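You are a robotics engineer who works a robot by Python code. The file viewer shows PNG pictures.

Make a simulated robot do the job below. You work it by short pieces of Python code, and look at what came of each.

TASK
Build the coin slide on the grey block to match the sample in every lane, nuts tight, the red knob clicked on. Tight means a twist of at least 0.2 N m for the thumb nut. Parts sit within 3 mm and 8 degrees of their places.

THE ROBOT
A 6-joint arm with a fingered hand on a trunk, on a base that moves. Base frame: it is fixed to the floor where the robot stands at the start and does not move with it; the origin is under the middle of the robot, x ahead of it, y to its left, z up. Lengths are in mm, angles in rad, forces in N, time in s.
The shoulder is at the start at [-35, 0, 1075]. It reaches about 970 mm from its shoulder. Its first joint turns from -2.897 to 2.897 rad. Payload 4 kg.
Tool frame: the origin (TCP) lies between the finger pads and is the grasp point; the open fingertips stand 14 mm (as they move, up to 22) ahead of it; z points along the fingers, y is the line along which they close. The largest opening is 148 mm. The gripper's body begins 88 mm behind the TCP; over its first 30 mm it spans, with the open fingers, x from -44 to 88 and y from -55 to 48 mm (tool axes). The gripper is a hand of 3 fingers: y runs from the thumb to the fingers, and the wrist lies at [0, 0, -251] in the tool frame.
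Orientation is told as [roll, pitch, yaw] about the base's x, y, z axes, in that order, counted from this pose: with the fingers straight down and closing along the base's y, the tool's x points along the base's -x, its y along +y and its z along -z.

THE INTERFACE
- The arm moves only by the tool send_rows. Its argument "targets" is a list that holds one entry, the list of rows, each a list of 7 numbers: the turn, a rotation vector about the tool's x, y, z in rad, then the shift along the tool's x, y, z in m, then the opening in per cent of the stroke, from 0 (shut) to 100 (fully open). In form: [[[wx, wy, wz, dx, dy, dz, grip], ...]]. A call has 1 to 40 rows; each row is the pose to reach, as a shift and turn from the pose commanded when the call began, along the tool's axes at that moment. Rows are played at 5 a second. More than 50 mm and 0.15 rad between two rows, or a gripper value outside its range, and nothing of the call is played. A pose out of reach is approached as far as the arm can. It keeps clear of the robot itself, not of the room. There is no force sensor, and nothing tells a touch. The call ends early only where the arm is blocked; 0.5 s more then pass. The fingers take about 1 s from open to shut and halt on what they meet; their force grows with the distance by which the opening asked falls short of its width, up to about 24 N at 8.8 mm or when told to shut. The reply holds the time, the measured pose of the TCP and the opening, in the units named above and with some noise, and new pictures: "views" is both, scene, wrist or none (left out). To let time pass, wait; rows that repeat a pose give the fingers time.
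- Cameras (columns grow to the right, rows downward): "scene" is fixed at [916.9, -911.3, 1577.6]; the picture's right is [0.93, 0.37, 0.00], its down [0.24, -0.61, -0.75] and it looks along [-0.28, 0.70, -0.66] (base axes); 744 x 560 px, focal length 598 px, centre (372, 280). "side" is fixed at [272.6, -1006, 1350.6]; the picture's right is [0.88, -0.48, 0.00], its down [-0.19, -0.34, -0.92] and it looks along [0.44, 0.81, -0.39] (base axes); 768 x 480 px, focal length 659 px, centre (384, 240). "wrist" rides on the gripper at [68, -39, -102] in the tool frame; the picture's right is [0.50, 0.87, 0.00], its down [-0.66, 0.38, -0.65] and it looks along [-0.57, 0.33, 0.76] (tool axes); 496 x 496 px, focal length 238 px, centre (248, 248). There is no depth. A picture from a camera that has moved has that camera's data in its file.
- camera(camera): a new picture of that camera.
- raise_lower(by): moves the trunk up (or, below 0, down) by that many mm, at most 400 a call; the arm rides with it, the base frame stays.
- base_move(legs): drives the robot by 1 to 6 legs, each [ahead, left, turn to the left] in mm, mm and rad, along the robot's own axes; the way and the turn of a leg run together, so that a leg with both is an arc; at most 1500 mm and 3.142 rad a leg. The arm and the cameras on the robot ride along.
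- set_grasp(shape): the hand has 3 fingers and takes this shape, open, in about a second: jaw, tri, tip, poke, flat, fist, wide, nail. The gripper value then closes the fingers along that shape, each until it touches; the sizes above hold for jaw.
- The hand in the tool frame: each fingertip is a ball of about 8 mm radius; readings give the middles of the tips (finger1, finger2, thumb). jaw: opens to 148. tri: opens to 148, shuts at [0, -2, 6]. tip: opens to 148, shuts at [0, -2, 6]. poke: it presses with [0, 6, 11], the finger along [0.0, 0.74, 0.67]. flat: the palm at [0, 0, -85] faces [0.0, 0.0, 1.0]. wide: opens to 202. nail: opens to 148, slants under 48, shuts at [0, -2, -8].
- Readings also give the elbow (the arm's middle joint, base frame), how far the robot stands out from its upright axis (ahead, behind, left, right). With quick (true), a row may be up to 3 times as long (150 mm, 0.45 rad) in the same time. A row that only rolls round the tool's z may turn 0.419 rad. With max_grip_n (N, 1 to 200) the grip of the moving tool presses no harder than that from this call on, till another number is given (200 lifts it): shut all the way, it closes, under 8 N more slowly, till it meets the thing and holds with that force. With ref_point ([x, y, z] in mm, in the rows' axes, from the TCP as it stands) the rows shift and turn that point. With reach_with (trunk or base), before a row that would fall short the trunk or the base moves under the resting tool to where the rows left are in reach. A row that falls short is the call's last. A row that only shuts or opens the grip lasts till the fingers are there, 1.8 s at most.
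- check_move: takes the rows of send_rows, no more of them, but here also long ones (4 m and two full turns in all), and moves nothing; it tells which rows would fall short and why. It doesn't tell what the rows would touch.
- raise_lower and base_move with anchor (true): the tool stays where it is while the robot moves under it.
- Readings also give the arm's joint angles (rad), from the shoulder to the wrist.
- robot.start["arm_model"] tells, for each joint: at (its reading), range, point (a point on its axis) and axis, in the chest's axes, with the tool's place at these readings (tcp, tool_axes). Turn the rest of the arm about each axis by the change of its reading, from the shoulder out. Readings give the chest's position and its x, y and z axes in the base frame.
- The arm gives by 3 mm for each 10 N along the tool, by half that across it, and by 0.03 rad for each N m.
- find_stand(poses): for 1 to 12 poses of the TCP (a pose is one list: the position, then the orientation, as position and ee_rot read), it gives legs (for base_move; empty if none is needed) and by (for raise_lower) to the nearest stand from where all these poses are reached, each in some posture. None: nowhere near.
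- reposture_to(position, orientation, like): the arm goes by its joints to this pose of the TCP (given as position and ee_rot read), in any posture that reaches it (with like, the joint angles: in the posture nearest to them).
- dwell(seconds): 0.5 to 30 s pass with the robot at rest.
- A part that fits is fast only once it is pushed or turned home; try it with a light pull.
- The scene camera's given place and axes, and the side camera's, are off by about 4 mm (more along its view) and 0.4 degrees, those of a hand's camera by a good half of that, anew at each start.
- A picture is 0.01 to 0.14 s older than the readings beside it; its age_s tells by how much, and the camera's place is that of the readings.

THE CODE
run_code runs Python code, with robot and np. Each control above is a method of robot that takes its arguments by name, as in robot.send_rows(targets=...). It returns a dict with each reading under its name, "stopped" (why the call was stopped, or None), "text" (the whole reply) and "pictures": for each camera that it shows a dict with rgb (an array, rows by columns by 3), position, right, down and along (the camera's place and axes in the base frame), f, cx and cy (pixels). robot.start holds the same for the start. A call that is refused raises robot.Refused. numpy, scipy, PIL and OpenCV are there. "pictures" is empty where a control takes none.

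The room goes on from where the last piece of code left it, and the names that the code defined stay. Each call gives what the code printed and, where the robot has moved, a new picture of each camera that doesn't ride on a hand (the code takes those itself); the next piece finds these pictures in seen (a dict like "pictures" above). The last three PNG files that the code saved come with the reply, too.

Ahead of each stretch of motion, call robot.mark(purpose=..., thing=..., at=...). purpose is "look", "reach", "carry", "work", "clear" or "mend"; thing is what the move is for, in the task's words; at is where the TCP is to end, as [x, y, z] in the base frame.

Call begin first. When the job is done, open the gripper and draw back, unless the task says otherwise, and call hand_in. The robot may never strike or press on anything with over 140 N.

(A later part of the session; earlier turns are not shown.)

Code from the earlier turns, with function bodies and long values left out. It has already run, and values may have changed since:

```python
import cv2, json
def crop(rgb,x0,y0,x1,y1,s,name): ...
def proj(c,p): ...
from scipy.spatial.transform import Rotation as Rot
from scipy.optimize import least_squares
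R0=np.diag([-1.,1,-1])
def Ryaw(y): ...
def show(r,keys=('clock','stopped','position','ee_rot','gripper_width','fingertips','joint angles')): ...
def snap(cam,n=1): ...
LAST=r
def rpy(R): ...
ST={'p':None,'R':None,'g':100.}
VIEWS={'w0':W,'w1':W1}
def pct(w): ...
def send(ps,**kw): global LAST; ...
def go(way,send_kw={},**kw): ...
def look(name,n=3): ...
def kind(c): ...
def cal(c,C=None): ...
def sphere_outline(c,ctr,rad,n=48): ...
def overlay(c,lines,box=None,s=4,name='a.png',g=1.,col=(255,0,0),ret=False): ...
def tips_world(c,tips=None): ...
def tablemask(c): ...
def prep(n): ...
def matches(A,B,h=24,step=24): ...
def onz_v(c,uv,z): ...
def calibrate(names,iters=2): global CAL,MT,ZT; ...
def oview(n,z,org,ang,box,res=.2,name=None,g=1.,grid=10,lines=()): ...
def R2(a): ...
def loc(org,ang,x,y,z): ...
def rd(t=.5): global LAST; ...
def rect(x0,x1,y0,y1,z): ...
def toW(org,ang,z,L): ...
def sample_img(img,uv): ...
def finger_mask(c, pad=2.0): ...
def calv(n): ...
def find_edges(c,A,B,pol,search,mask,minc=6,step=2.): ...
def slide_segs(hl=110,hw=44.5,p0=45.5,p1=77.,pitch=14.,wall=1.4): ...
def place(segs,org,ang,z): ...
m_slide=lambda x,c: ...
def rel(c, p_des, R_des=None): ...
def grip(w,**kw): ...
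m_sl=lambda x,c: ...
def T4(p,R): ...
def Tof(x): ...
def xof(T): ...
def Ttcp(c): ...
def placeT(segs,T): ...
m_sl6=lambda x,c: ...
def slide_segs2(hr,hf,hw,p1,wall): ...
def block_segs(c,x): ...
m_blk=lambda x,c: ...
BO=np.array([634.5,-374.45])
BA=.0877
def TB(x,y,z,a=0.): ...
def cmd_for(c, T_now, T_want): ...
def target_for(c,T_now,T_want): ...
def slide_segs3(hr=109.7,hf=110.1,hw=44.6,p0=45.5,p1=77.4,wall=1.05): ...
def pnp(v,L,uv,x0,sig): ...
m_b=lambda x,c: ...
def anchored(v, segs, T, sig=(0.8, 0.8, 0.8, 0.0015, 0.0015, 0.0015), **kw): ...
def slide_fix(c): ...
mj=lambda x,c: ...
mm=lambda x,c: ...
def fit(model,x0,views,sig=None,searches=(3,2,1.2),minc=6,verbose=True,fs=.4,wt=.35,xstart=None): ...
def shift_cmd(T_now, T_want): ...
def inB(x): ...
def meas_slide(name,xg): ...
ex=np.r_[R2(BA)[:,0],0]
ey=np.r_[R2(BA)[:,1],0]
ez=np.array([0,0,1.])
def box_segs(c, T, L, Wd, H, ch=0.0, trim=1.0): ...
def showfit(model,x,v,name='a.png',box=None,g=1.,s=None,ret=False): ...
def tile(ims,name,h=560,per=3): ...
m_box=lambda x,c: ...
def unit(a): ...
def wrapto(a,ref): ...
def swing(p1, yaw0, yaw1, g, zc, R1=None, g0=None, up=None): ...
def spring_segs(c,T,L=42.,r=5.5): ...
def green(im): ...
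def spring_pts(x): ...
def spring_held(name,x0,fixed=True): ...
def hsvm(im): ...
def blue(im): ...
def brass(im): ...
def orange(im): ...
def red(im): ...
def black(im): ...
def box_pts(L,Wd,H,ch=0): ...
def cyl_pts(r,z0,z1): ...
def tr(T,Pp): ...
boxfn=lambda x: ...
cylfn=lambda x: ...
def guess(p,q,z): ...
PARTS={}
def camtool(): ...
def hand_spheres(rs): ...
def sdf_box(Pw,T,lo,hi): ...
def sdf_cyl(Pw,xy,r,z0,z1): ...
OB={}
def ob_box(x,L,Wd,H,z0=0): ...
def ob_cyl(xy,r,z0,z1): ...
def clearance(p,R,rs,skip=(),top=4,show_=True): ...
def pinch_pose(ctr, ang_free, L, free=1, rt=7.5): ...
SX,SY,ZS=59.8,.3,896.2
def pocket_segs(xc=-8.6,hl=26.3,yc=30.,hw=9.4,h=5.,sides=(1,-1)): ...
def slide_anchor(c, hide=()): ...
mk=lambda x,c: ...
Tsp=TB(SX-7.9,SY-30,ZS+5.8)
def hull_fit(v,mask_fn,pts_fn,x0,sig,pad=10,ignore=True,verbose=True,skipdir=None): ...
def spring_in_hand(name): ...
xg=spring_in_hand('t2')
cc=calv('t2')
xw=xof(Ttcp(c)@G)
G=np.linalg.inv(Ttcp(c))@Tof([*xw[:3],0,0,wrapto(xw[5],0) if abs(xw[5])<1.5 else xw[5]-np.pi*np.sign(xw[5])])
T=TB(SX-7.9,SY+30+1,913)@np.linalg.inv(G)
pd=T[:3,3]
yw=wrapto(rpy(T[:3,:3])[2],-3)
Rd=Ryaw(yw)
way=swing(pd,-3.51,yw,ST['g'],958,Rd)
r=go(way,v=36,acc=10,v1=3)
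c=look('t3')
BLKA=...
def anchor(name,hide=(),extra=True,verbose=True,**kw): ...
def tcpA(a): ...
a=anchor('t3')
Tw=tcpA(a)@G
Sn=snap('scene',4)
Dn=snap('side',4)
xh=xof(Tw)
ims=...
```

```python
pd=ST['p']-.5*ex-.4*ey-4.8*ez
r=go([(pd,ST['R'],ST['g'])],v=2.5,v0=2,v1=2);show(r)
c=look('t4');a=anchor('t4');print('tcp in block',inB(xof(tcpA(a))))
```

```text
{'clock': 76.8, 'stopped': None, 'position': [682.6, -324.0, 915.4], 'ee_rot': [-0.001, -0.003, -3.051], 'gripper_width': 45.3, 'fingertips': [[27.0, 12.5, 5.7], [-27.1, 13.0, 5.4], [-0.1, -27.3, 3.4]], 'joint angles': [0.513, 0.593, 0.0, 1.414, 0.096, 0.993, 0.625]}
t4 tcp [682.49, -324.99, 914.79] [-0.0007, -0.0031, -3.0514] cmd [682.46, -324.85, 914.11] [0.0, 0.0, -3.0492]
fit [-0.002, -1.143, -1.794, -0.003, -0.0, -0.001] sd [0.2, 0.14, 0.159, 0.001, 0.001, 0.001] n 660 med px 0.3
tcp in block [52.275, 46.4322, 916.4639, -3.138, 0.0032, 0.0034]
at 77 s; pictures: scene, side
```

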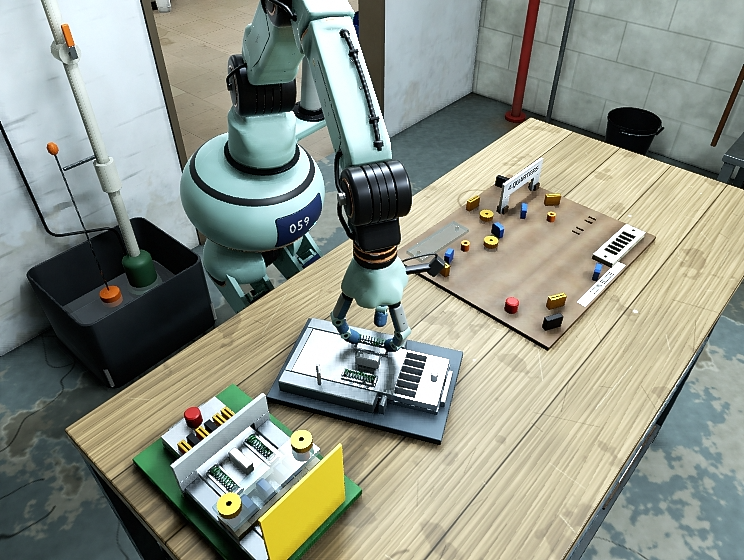

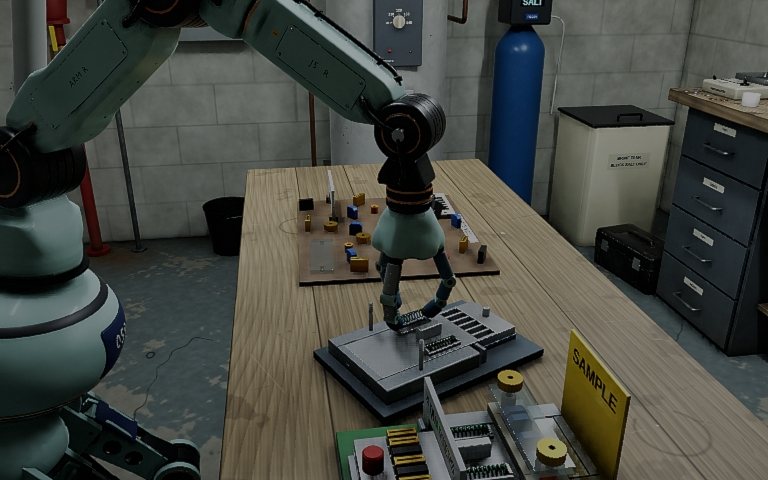

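```python
robot.mark(purpose='clear',thing='second spring',at=(ST['p']+[0,0,45]).round(1).tolist())
r=grip(55);show(r)
c=look('t5');a=anchor('t5');Dn=snap('side',3)
tile([overlay(k,spring_segs(k,Tsp,44,5.6),s=None,ret=True,g=.8) for k in (a,cal(Dn))],'a.png',h=700,per=2)
```

```text
{'clock': 77.7, 'stopped': None, 'position': [682.5, -324.0, 915.1], 'ee_rot': [-0.001, -0.003, -3.051], 'gripper_width': 53.2, 'fingertips': [[31.2, 18.4, 5.9], [-31.6, 19.0, 5.4], [-0.2, -35.7, 6.5]], 'joint angles': [0.513, 0.593, 0.0, 1.414, 0.096, 0.993, 0.625]}
t5 tcp [682.46, -324.88, 914.41] [-0.0008, -0.0034, -3.0513] cmd [682.46, -324.85, 914.11] [0.0, 0.0, -3.0492]
fit [0.029, -1.103, -1.71, -0.002, -0.0, -0.001] sd [0.2, 0.143, 0.172, 0.001, 0.001, 0.001] n 666 med px 0.29
at 78 s; pictures: scene, side, a.png
```

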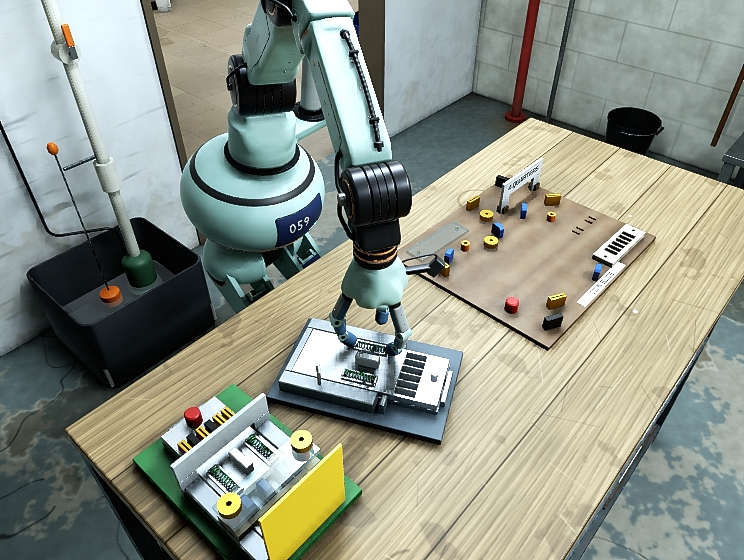

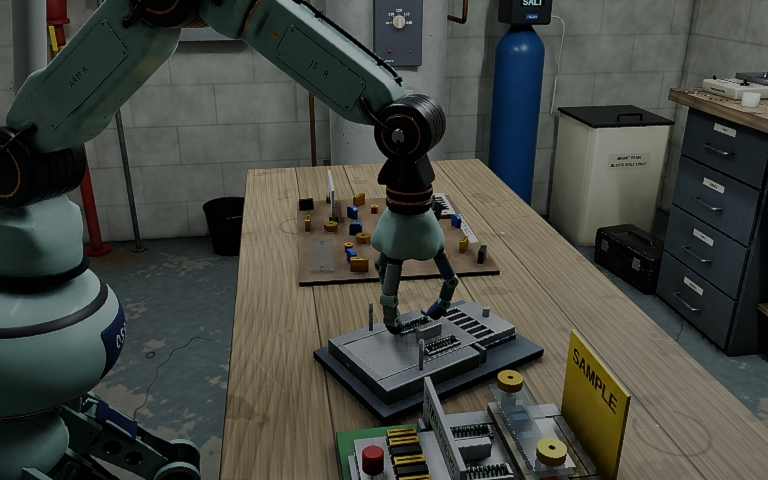

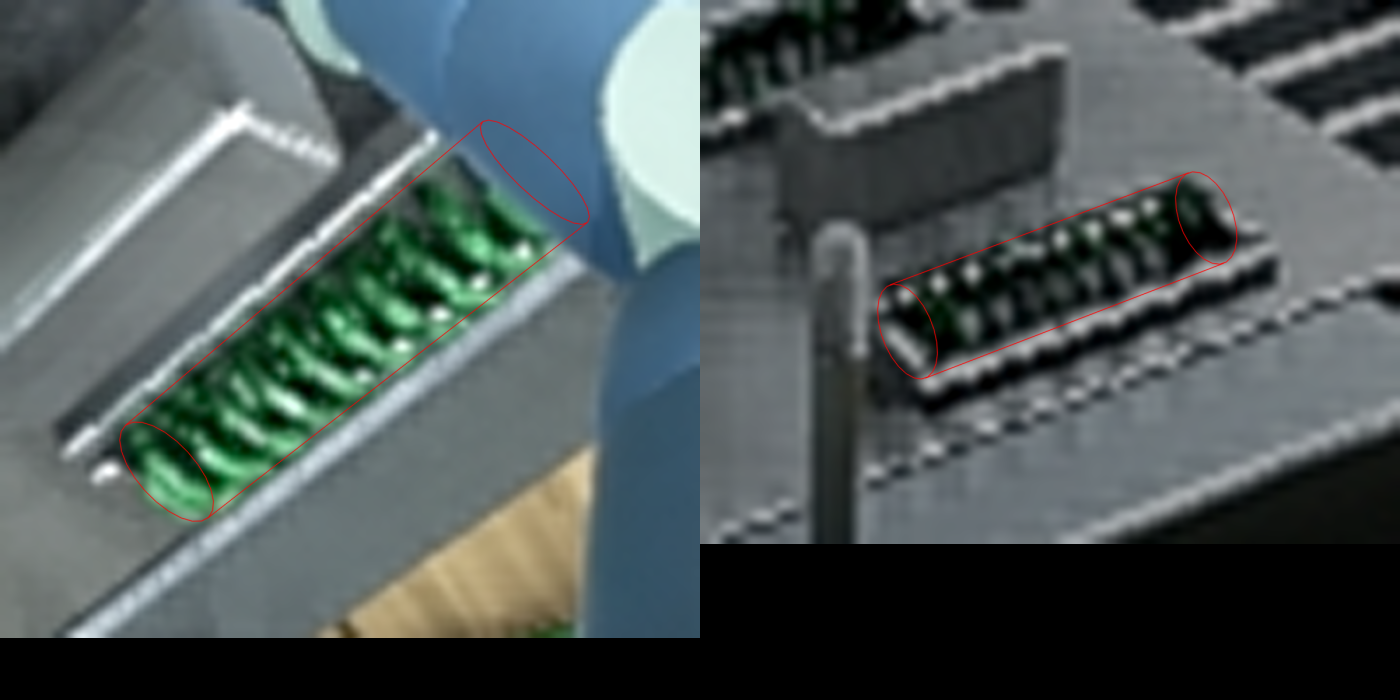

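```python
Tsp=TB(SX-7.9,SY+30,ZS+5.8);Sn=snap('scene',3)
tile([overlay(k,spring_segs(k,Tsp,44,5.6),s=None,ret=True,g=.8) for k in (a,cal(Dn),cal(Sn))],'a.png',h=480,per=3)
OB['insC']=ob_box(PARTS['insC'],30,10,23)
def j7_of(p,yaw): return np.arctan2(p[1]-BASEXY[1],p[0]-BASEXY[0])-yaw-1.61
BASEXY=np.array([268.3,94.8])
for k in ('insA','insB','insC','insD','blkA','blkB','pawlA','pawlB','pawlC','pawlD'):
    x=PARTS[k];L=30 if k[0]!='p' else 24
    for s in (1,-1):
        pg,yaw,rc=pinch_pose([*x[:2],895.5 if k[0]!='p' else 891],x[5]+s*np.pi/2,L,free=2,rt=7.);yaw=wrapto(yaw,-1.8)
        print(k,s,pg.round(0),'yaw %.2f j7 %.2f reach %.0f'%(yaw,j7_of(pg,yaw),np.linalg.norm(pg[:2]-BASEXY)),end=' ');clearance(pg,Ryaw(yaw),rc+4,skip=('board',k),top=3)
```

```text
insA 1 [732. -86. 896.] yaw -3.76 j7 1.78 reach 497 [(10.1, 'pawlA', 'th'), (12.9, 'cover', 'f2'), (25.3, 'spA', 'th')]
insA -1 [ 717. -107.  896.] yaw -0.62 j7 -1.41 reach 492 [(7.2, 'pawlA', 'f1'), (13.4, 'cover', 'f1'), (54.0, 'spA', 'f1')]
insB 1 [712. 130. 896.] yaw -2.05 j7 0.52 reach 445 [(17.3, 'face', 'f1'), (22.4, 'nutB', 'f2'), (45.1, 'cover', 'f2')]
insB -1 [735. 118. 896.] yaw 1.09 j7 -2.65 reach 467 [(-4.5, 'nutB', 'th'), (15.0, 'face', 'th'), (34.0, 'pawlB', 'th')]
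insC 1 [866. 208. 896.] yaw -2.66 j7 1.24 reach 608 [(-4.2, 'face', 'th'), (23.2, 'pawlC', 'f2'), (35.0, 'spB', 'f2')]
insC -1 [877. 185. 896.] yaw 0.48 j7 -1.94 reach 616 [(3.8, 'face', 'f1'), (6.5, 'spB', 'th'), (33.3, 'pawlC', 'f1')]
insD 1 [ 920. -103.  896.] yaw -2.43 j7 0.52 reach 681 [(19.3, 'blkA', 'f2'), (28.4, 'knob', 'f2'), (66.9, 'pawlD', 'f1')]
insD -1 [ 936. -122.  896.] yaw 0.72 j7 -2.64 reach 703 [(5.6, 'blkA', 'th'), (22.7, 'knob', 'f1'), (57.5, 'pawlD', 'f2')]
blkA 1 [ 923. -153.  896.] yaw -2.41 j7 0.44 reach 700 [(6.5, 'insD', 'th'), (23.0, 'knob', 'th'), (102.4, 'pawlD', 'cam')]
blkA -1 [ 940. -172.  896.] yaw 0.73 j7 -2.72 reach 722 [(18.6, 'insD', 'f2'), (34.5, 'knob', 'f1'), (100.1, 'pawlD', 'f2')]
blkB 1 [765. 239. 896.] yaw -3.22 j7 1.90 reach 517 [(-11.3, 'face', 'f1'), (51.5, 'insC', 'f1'), (64.3, 'pawlC', 'f1')]
blkB -1 [763. 214. 896.] yaw -0.08 j7 -1.29 reach 508 [(-3.3, 'face', 'f2'), (36.1, 'insB', 'th'), (56.2, 'pawlC', 'th')]
pawlA 1 [714. -62. 891.] yaw -1.60 j7 -0.34 reach 473 [(-7.3, 'insA', 'f2'), (3.0, 'cover', 'th'), (5.4, 'spA', 'f1')]
pawlA -1 [736. -63. 891.] yaw -4.75 j7 2.81 reach 494 [(-9.5, 'insA', 'f1'), (10.3, 'cover', 'f2'), (12.3, 'spA', 'f2')]
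pawlB 1 [797.  56. 891.] yaw -3.79 j7 2.10 reach 530 [(5.0, 'nutA', 'f1'), (10.3, 'nutB', 'f2'), (23.4, 'pawlC', 'th')]
pawlB -1 [784.  38. 891.] yaw -0.64 j7 -1.08 reach 518 [(-1.8, 'nutA', 'th'), (4.8, 'nutB', 'f1'), (16.6, 'spA', 'th')]
pawlC 1 [814. 131. 891.] yaw -1.37 j7 -0.18 reach 547 [(-10.4, 'face', 'th'), (16.1, 'nutB', 'th'), (28.4, 'insC', 'f1')]
pawlC -1 [836. 135. 891.] yaw -4.51 j7 2.97 reach 569 [(-13.0, 'face', 'f2'), (-1.1, 'spB', 'th'), (33.6, 'insC', 'th')]
pawlD 1 [972.  -8. 891.] yaw -1.72 j7 -0.04 reach 712 [(9.0, 'gate', 'f1'), (64.6, 'insD', 'f2'), (101.9, 'blkA', 'f2')]
pawlD -1 [994. -11. 891.] yaw -4.86 j7 3.10 reach 734 [(11.1, 'gate', 'f2'), (54.9, 'insD', 'f1'), (95.4, 'blkA', 'f1')]
at 78 s; pictures: a.png
```

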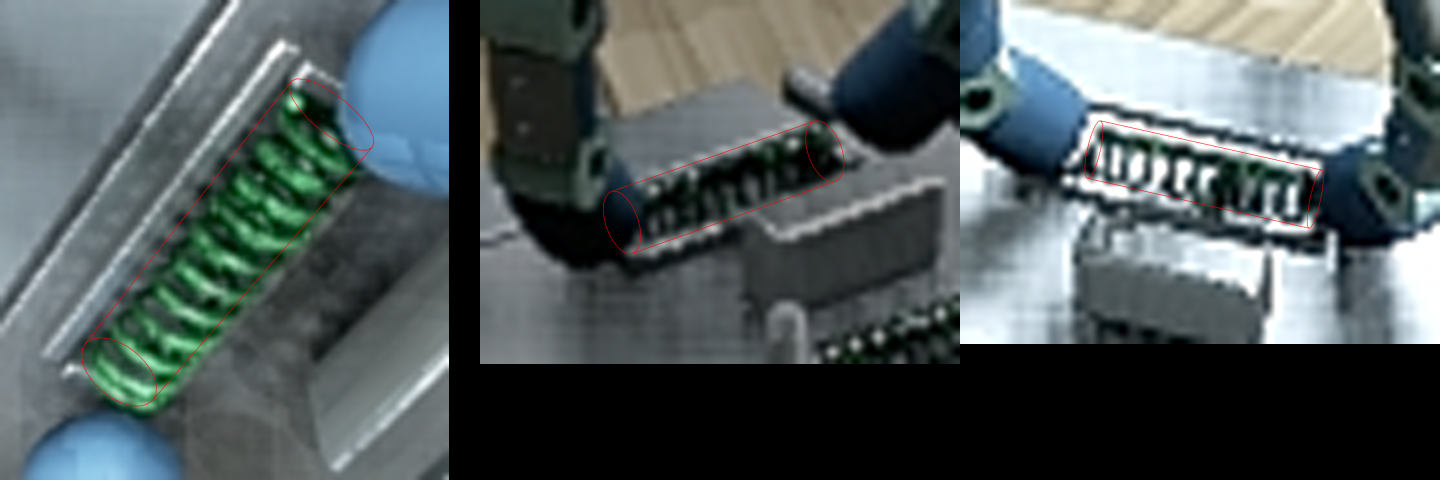

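```python
def to_hover(k,s,L,zg,yaw0,yawref,thing,zc=958,dz=17,pre=4.5,R1=None):
    x=PARTS[k];pg,yaw,rc=pinch_pose([*x[:2],zg],x[5]+s*np.pi/2,L,free=2,rt=7.);yaw=wrapto(yaw,yawref)
    robot.mark(purpose='reach',thing=thing,at=pg.round(1).tolist())
    way=swing(pg+[0,0,dz],yaw0,yaw,pct(2*(rc+pre-8)),zc,R1);r=go(way,v1=3);show(r);return yaw
yaw=to_hover('insA',-1,30,895,-3.05,-.6,'coin insert for lane 4')
c=look('a1');crop(c['rgb'],0,0,496,496,2.5,'a.png')
x=hull_fit(['a1'],brass,boxfn,list(PARTS['insA'][:6])+[30,10,23,0],[5,5,0,0,0,.3,1,1,1,0],pad=10)
m_box6=lambda x,c:box_segs(c,Tof(x),*x[6:10])
x=fit(m_box6,x,['a1'],sig=[5,5,0,0,0,.3,1,1,1,0],searches=(2,1.5,1.2))
showfit(m_box6,x,'a1','b.png',g=.7)
```

```text
{'clock': 83.0, 'stopped': None, 'position': [717.2, -107.9, 913.1], 'ee_rot': [-0.003, -0.002, -0.624], 'gripper_width': 44.9, 'fingertips': [[25.7, 14.7, 5.9], [-26.2, 15.2, 5.4], [-0.4, -29.1, 5.8]], 'joint angles': [0.131, 0.356, 0.0, 1.827, 0.026, 0.792, -1.389]}
a1 tcp [716.68, -107.52, 913.74] [-0.0034, 0.0004, -0.6251] cmd [716.74, -106.6, 912.0] [0.0, 0.0, -0.6229]
hull [723.384, -98.752, 870.0, 0.0, 0.0, -0.524, 29.812, 9.499, 22.914, 0.0] med px 0.29 62
fit [724.733, -98.584, 870.0, 0.0, 0.0, -0.617, 30.155, 9.018, 23.058, 0.0] sd [0.578, 0.177, 0.0, 0.0, 0.0, 0.016, 0.539, 0.295, 0.753, 0.0] n 65 med px 0.17
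b.png box 233 172 301 260 scale 12.5
at 83 s; pictures: scene, side, a.png, b.png
```

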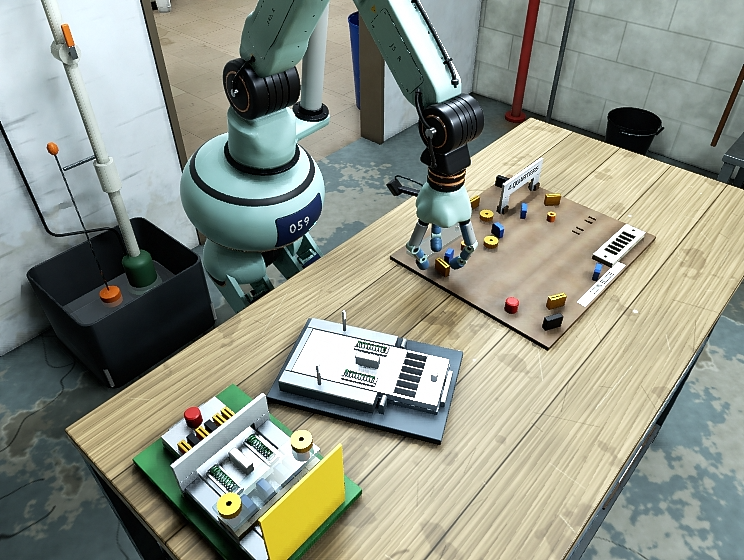

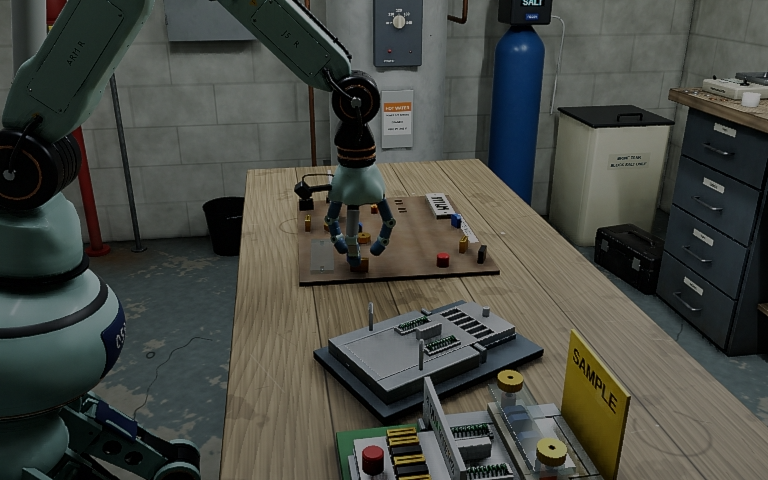

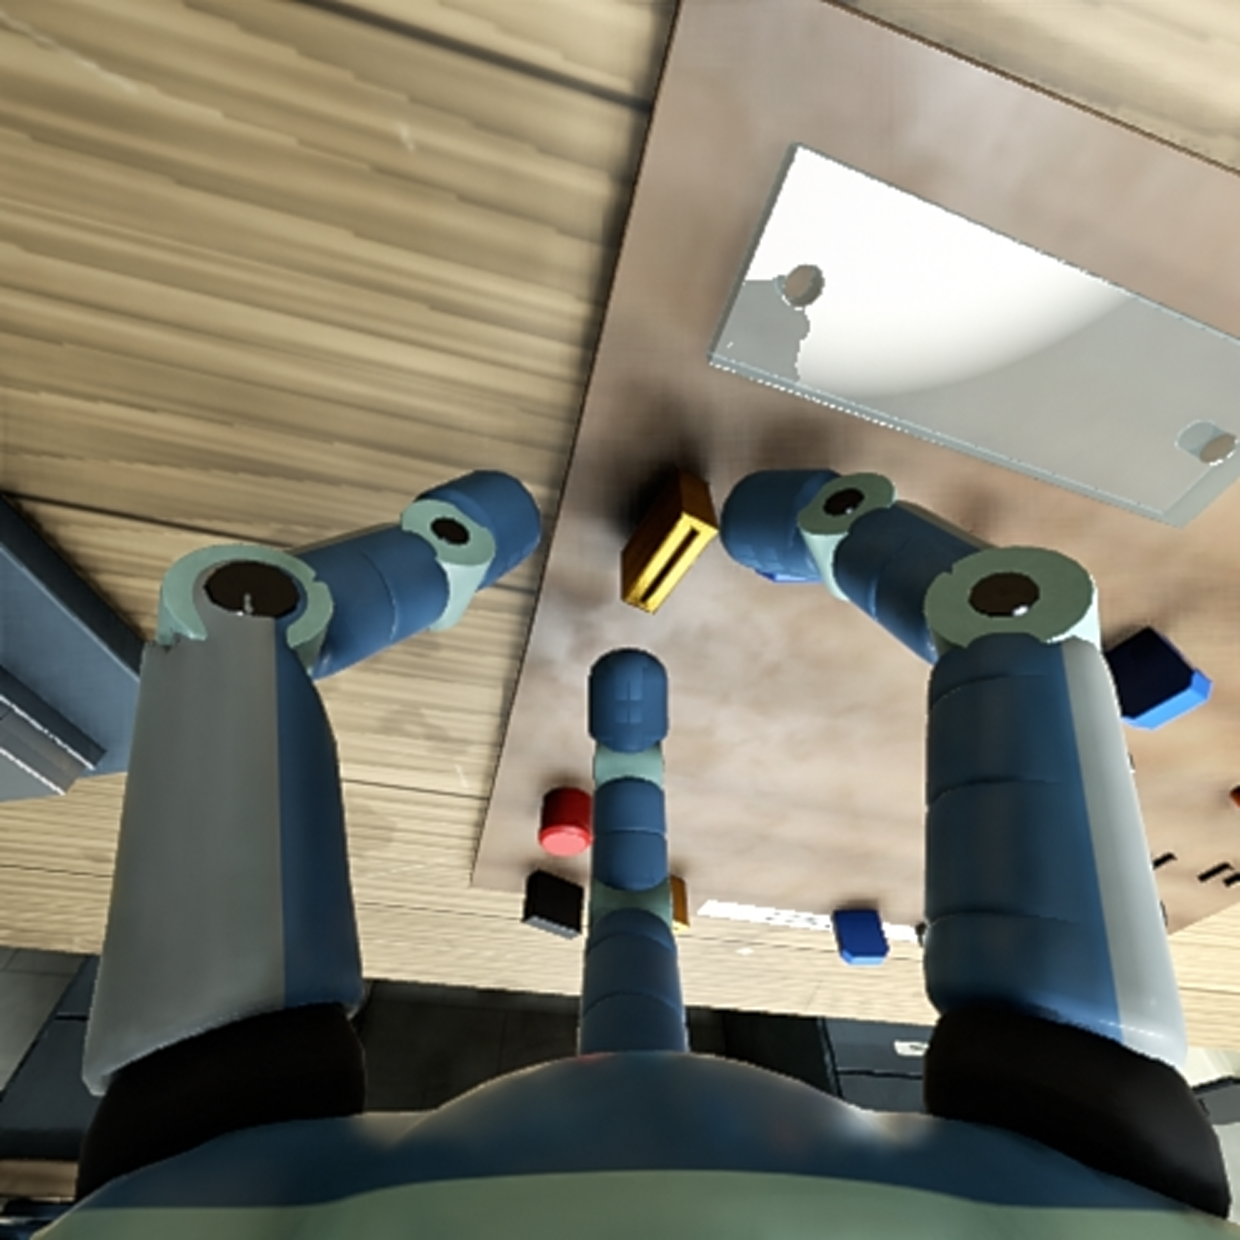

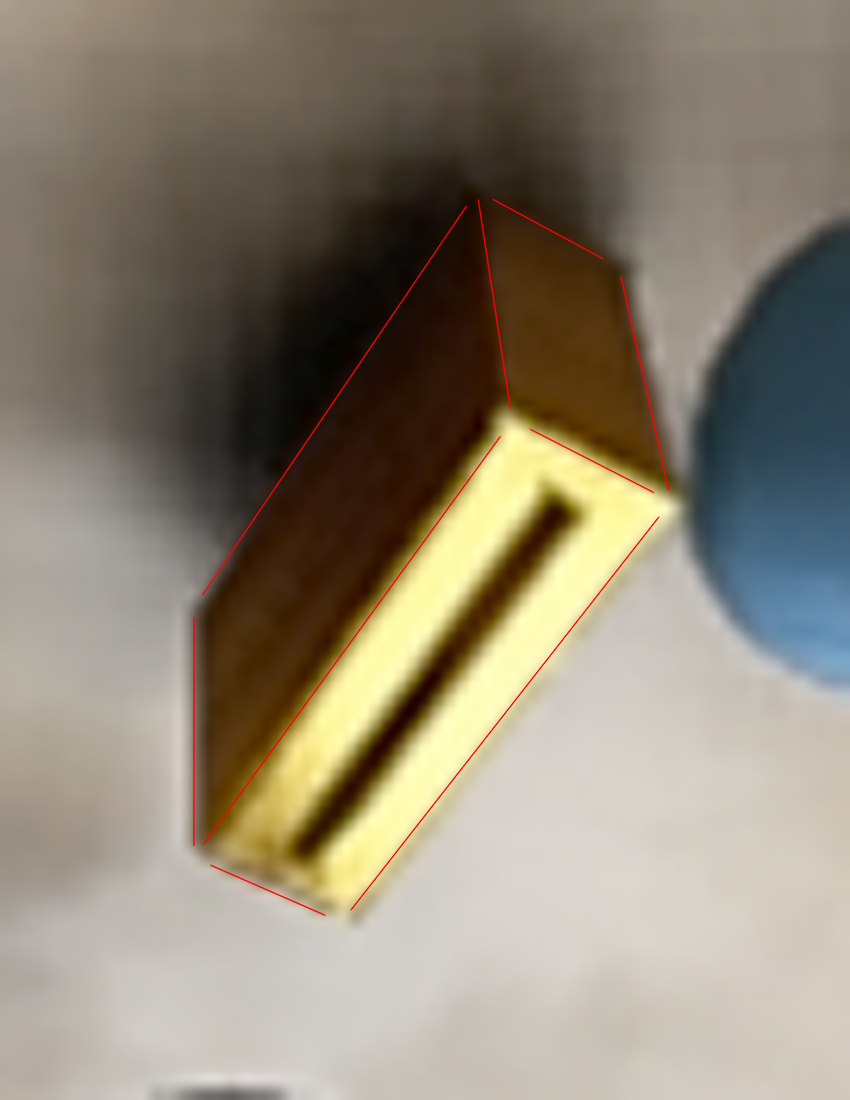

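```python
def finger_mask(c,pad=.7):
    m=np.zeros(c['rgb'].shape[:2],np.uint8)
    if 'tips' not in c: return m
    ct=camtool()
    for t in c['tips']:
        r=np.hypot(*t[:2]);e=np.r_[t[:2]/r,0];zz=np.array([0,0,1.]);sl=np.radians(np.interp(r,[0,8,20,82],[62,52,43,-10])+(6-t[2])*3)
        ax=e*np.sin(sl)-zz*np.cos(sl);pin=t+24.6*ax;mid=e*np.interp(r,[8,20,82],[47,50.3,66.8])+zz*np.interp(r,[8,20,82],[-39,-42.2,-49.6])
        J=[(t+ax*1.,7.6),(t+ax*4.,9.6),(t+ax*16,10.3),(pin,10.5),(mid,12.5),(e*38+zz*-84,12)]
        for (a,ra),(b,rb) in zip(J[:-1],J[1:]):
            uv=np.vstack([proj(ct,sphere_outline(ct,q,rr+pad,24)) for q,rr in ((a,ra),(b,rb))])
            cv2.fillConvexPoly(m,cv2.convexHull(np.clip(uv,-3000,3000).astype(np.int32)),1)
    m[415:]=1
    return m
for v,k in (('s6','insC'),('t1','insC'),('t2','insC'),('s1','insC'),('s3','insC'),('a1','insA')):
    x0=list(PARTS[k][:6] if k=='insC' else x[:6])+[30,9.5,23,0]
    print(v,end=' ');xx=fit(m_box6,x0,[v],sig=[5,5,.7,0,0,.3,1,1,1,0],searches=(4,3,2,1.2))
    if v=='s6': showfit(m_box6,xx,v,'b.png',g=.7)
xins=fit(m_box6,list(x[:6])+[30,9.6,22.5,0],['a1'],sig=[5,5,.7,0,0,.3,0,0,0,0],searches=(2,1.5,1.2))
```

```text
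s6 fit [871.155, 196.042, 870.001, 0.0, 0.0, 0.469, 30.141, 8.845, 23.03, 0.0] sd [0.516, 0.132, 0.685, 0.0, 0.0, 0.007, 0.361, 0.14, 0.299, 0.0] n 130 med px 0.22
b.png box 0 36 84 146 scale 10.0
t1 fit [869.336, 196.165, 870.074, 0.0, 0.0, 0.464, 30.064, 9.801, 23.006, 0.0] sd [1.145, 0.185, 0.678, 0.0, 0.0, 0.017, 0.737, 0.342, 0.535, 0.0] n 66 med px 0.14
t2 fit [869.777, 194.905, 870.049, 0.0, 0.0, 0.455, 30.052, 9.689, 22.962, 0.0] sd [1.073, 0.296, 0.683, 0.0, 0.0, 0.024, 0.777, 0.363, 0.559, 0.0] n 55 med px 0.16
s1 fit [870.448, 196.588, 870.03, 0.0, 0.0, 0.484, 30.248, 9.086, 22.913, 0.0] sd [0.794, 0.651, 0.68, 0.0, 0.0, 0.028, 0.505, 0.805, 0.413, 0.0] n 81 med px 0.17
s3 fit [869.675, 195.803, 869.928, 0.0, 0.0, 0.393, 29.729, 8.203, 22.561, 0.0] sd [0.95, 0.72, 0.684, 0.0, 0.0, 0.047, 0.628, 0.742, 0.647, 0.0] n 56 med px 0.42
a1 fit [724.655, -98.534, 870.022, 0.0, 0.0, -0.617, 30.311, 9.07, 23.056, 0.0] sd [0.7, 0.152, 0.688, 0.0, 0.0, 0.014, 0.473, 0.275, 0.749, 0.0] n 78 med px 0.18
fit [724.939, -98.431, 869.997, 0.0, 0.0, -0.626, 30.0, 9.6, 22.5, 0.0] sd [0.496, 0.148, 0.651, 0.0, 0.0, 0.013, 0.0, 0.0, 0.0, 0.0] n 72 med px 0.32
at 83 s; pictures: b.png
```

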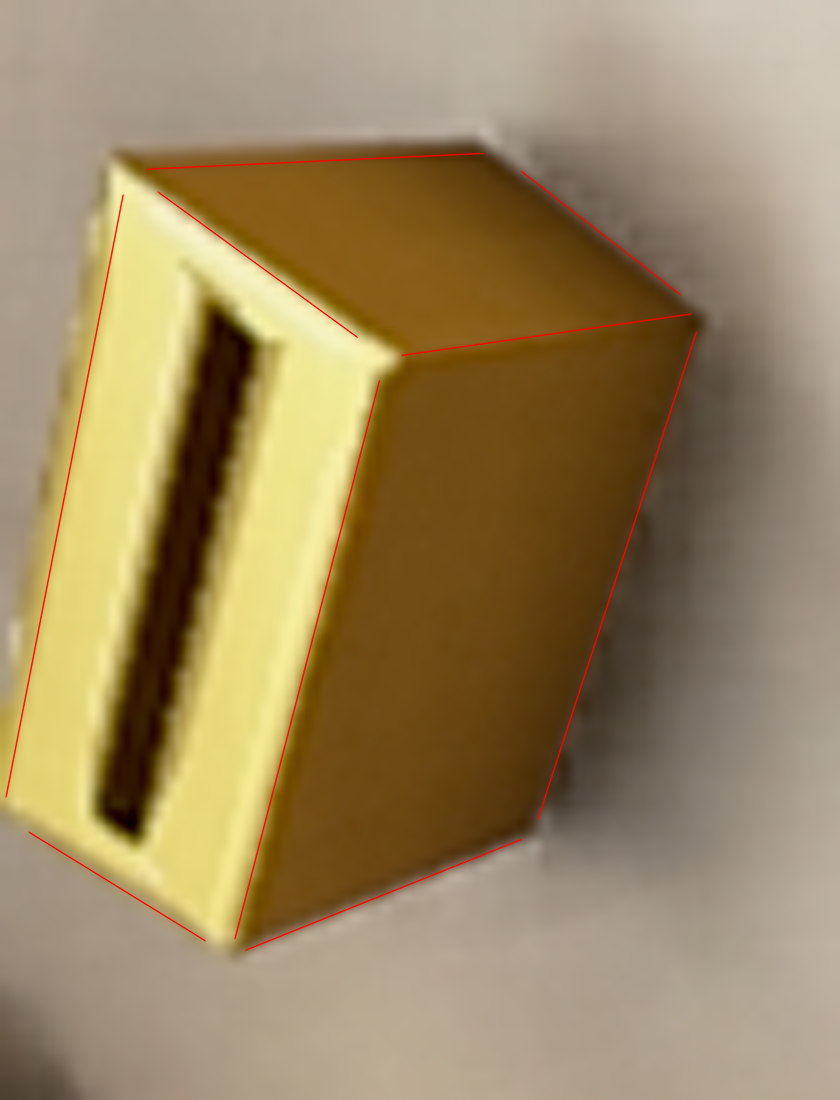

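```python
def pinch_pick(c,x,s,L,zg,w,thing,at,F=5,lift=28,Rw=None,rt=6.5):
    pg,yaw,rc=pinch_pose([*x[:2],zg],x[5]+s*np.pi/2,L,free=2,rt=rt)
    pd,Rd=rel(c,pg,Ryaw(yaw))
    r=go([(pd+[0,0,8],Rd,ST['g']),(pd,Rd,ST['g'])],v=7,blend=4,v1=3,send_kw=dict(views='none'));show(r,('position','fingertips'))
    r=grip(w,max_grip_n=F,views='none');show(r,('gripper_width','fingertips'))
    robot.mark(purpose='carry',thing=thing,at=np.round(at,1).tolist())
    if lift:
        p0=ST['p'].copy();r=send([(p0,Rd,ST['g'])]+[(p0+[0,0,z*lift/28],Rd,ST['g']) for z in (4,11,19,25,28)]);show(r)
LANE=lambda i:(SX+61.45,SY+(i-3.5)*14)   # lanes 1..6, left to right as seen from the knob
pinch_pick(c,xins,-1,30,895,27,'coin insert for lane 4',loc(BO,BA,LANE(4)[0],LANE(4)[1]-11,915))
c=look('a2');cc=calv('a2');overlay(cc,[sphere_outline(cc,t,8) for t in tips_world(c)],box=(170,150,350,330),s=6,g=.8)
```

```text
{'position': [717.9, -107.5, 893.4], 'fingertips': [[25.7, 14.7, 5.9], [-26.2, 15.2, 5.4], [-0.4, -29.1, 5.8]]}
{'gripper_width': 31.0, 'fingertips': [[20.8, 9.1, 5.4], [-21.2, 9.9, 4.8], [-1.0, -19.2, 4.4]]}
{'clock': 90.9, 'stopped': None, 'position': [718.2, -107.8, 920.7], 'ee_rot': [0.004, -0.005, -0.625], 'gripper_width': 31.0, 'fingertips': [[20.8, 9.1, 5.4], [-21.2, 9.9, 4.8], [-1.0, -19.2, 4.4]], 'joint angles': [0.133, 0.344, 0.0, 1.824, 0.035, 0.805, -1.395]}
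a2 tcp [718.99, -106.33, 920.12] [0.0044, -0.0037, -0.6241] cmd [717.72, -107.57, 921.26] [0.0034, -0.0004, -0.6242]
a.png box 170 150 350 330 scale 6
at 91 s; pictures: scene, side, a.png
```

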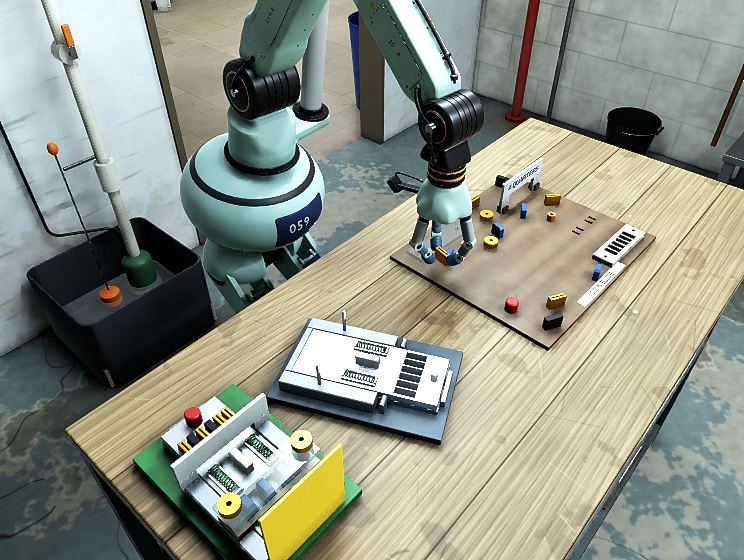

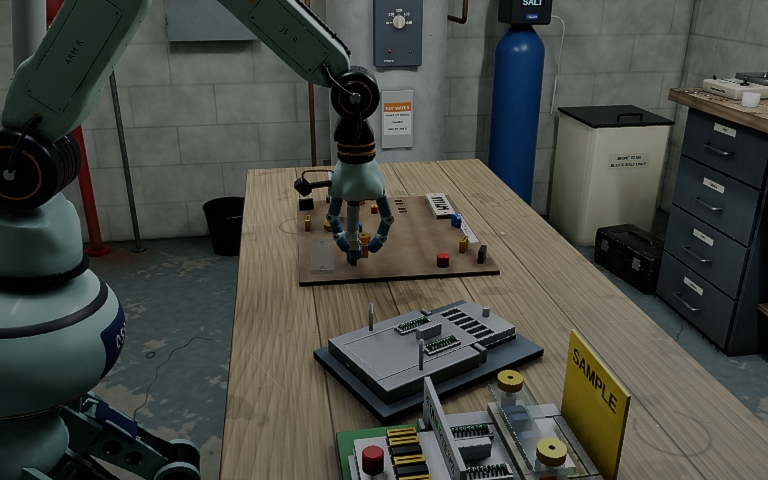

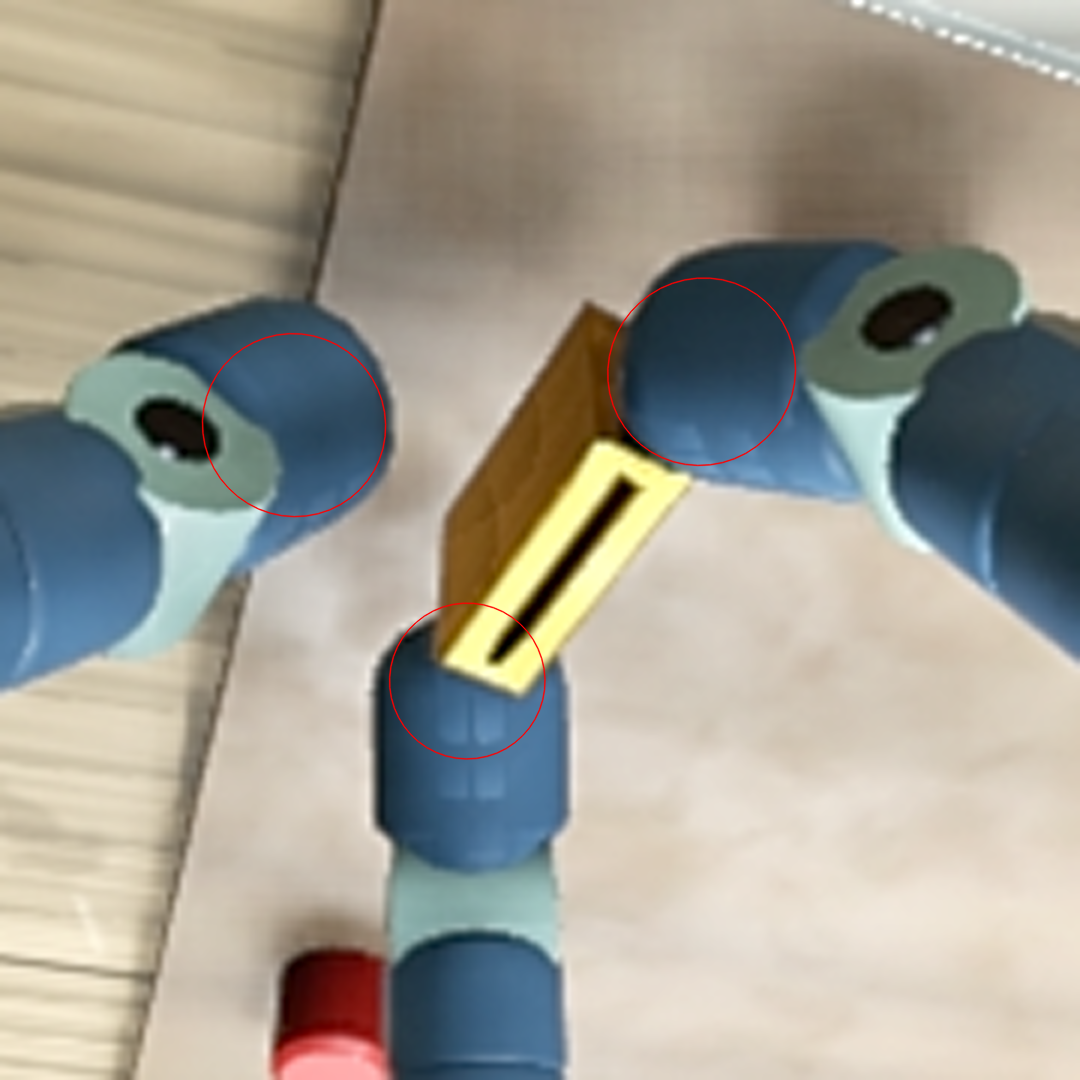

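```python
INS=(30.2,9.7,23.,0.)
def withfeat(c,mode):
    d=dict(c);f=(c['rgbf'] if 'rgbf' in c else c['rgb']).astype(np.float32)
    if mode=='brass': ch=(f[...,0]-f[...,2])/(f[...,0]+f[...,2]+25);d['feat']=np.dstack([ch*260,f.mean(-1)*.7]).astype(np.float32)
    elif mode=='blue': ch=(f[...,2]-f[...,1])/(f[...,2]+f[...,1]+20);d['feat']=np.dstack([ch*400,f.mean(-1)*.7]).astype(np.float32)
    elif mode=='black': d['feat']=(np.sqrt(f)*16).astype(np.float32)
    return d
def nofinger(c):
    # the held part stands in front of the far finger: leave that finger out of the mask
    d=dict(c);d['tips']=c['tips'][[0,2]];return d
def inhand(name,dims,mode,x0,sig=(1.5,3,2,.25,.06,.08),searches=(6,4,2.5,1.5,1.2),png='a.png'):
    c=withfeat(nofinger(calv(name)),mode);Tt=Ttcp(c['raw'])@T4([0,0,0],R0)
    m=lambda x,c:box_segs(c,Tt@Tof(x),*dims)
    best=None
    for dr in (0,-.15,.15):
        xs=np.array(x0,float);xs[3]+=dr;xs[1]+=dr*(dims[2]-5)
        x=fit(m,x0,[c],sig=sig,searches=searches,verbose=False,xstart=xs)
        if best is None or fit.info['inl']>best[0]: best=(fit.info['inl'],x,dict(fit.info))
    x=best[1];print('in hand',np.round(x,3).tolist(),np.round(best[2]['sd'],3).tolist(),best[2]['n'],best[0],round(best[2]['med'],2))
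    if png: showfit(m,x,c,png,g=.8)
    return T4([0,0,0],R0)@Tof(x),x
# frame of x: the tool's, turned upright (x back along the tool's -x, z up)
G,xg=inhand('a2',INS,'brass',[0,10.,-22.5,0,0,0])
```

```text
in hand [1.169, 8.653, -22.681, 0.02, 0.01, 0.041] [0.679, 0.379, 0.904, 0.01, 0.024, 0.01] 93 80 0.12
a.png box 227 186 300 281 scale 11.579
at 91 s; pictures: a.png
```

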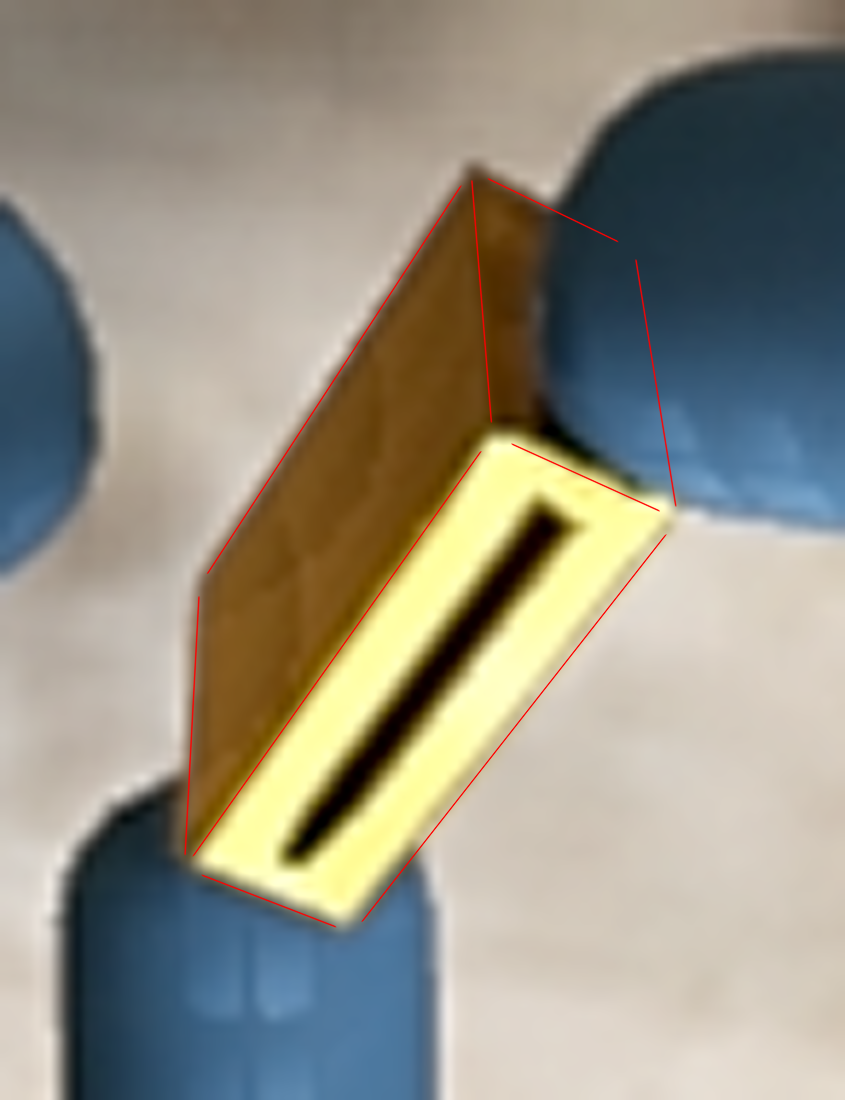

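```python
def tipmid(): t=np.array(LAST['fingertips']);return -(t[0,0]+t[1,0])/2
G,xg=inhand('a2',INS,'brass',[tipmid(),8.5,-22,0,0,0],sig=(.35,3,2,.25,.06,.08),png=None)
def carry_to(G,Twant,yaw0,yawref,zc=972,flip=False,**kw):
    T=Twant@(T4([0,0,0],Rot.from_euler('z',np.pi).as_matrix()) if flip else np.eye(4))@np.linalg.inv(G);pd,Rd=T[:3,3],T[:3,:3];yw=wrapto(rpy(Rd)[2],yawref);print('to',pd.round(1),np.round(rpy(Rd),3).tolist())
    r=go(swing(pd,yaw0,yw,ST['g'],zc,Rd),v=36,acc=10,v1=2.5,**kw);show(r);return yw
ZS=895.6
yaw=carry_to(G,TB(*LANE(4),ZS+4),-.62,0.,zc=950)
c=look('a3');crop(c['rgb'],0,0,496,496,2.5,'a.png')
```

```text
in hand [0.317, 8.265, -21.709, 0.024, 0.011, 0.043] [0.334, 0.26, 0.575, 0.01, 0.015, 0.01] 94 78 0.17
to [ 754.4 -364.3  921.5] [-0.023, -0.012, 0.045]
{'clock': 93.9, 'stopped': None, 'position': [754.2, -363.5, 921.2], 'ee_rot': [-0.018, -0.009, 0.044], 'gripper_width': 31.3, 'fingertips': [[20.8, 9.1, 5.4], [-21.2, 9.9, 4.8], [-1.0, -19.2, 4.4]], 'joint angles': [0.476, 0.801, 0.0, 0.988, 0.075, 1.183, -2.407]}
a3 tcp [752.98, -364.1, 921.39] [-0.0195, -0.0092, 0.043] cmd [754.41, -364.33, 921.49] [-0.0235, -0.0123, 0.0452]
at 94 s; pictures: scene, side, a.png
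```

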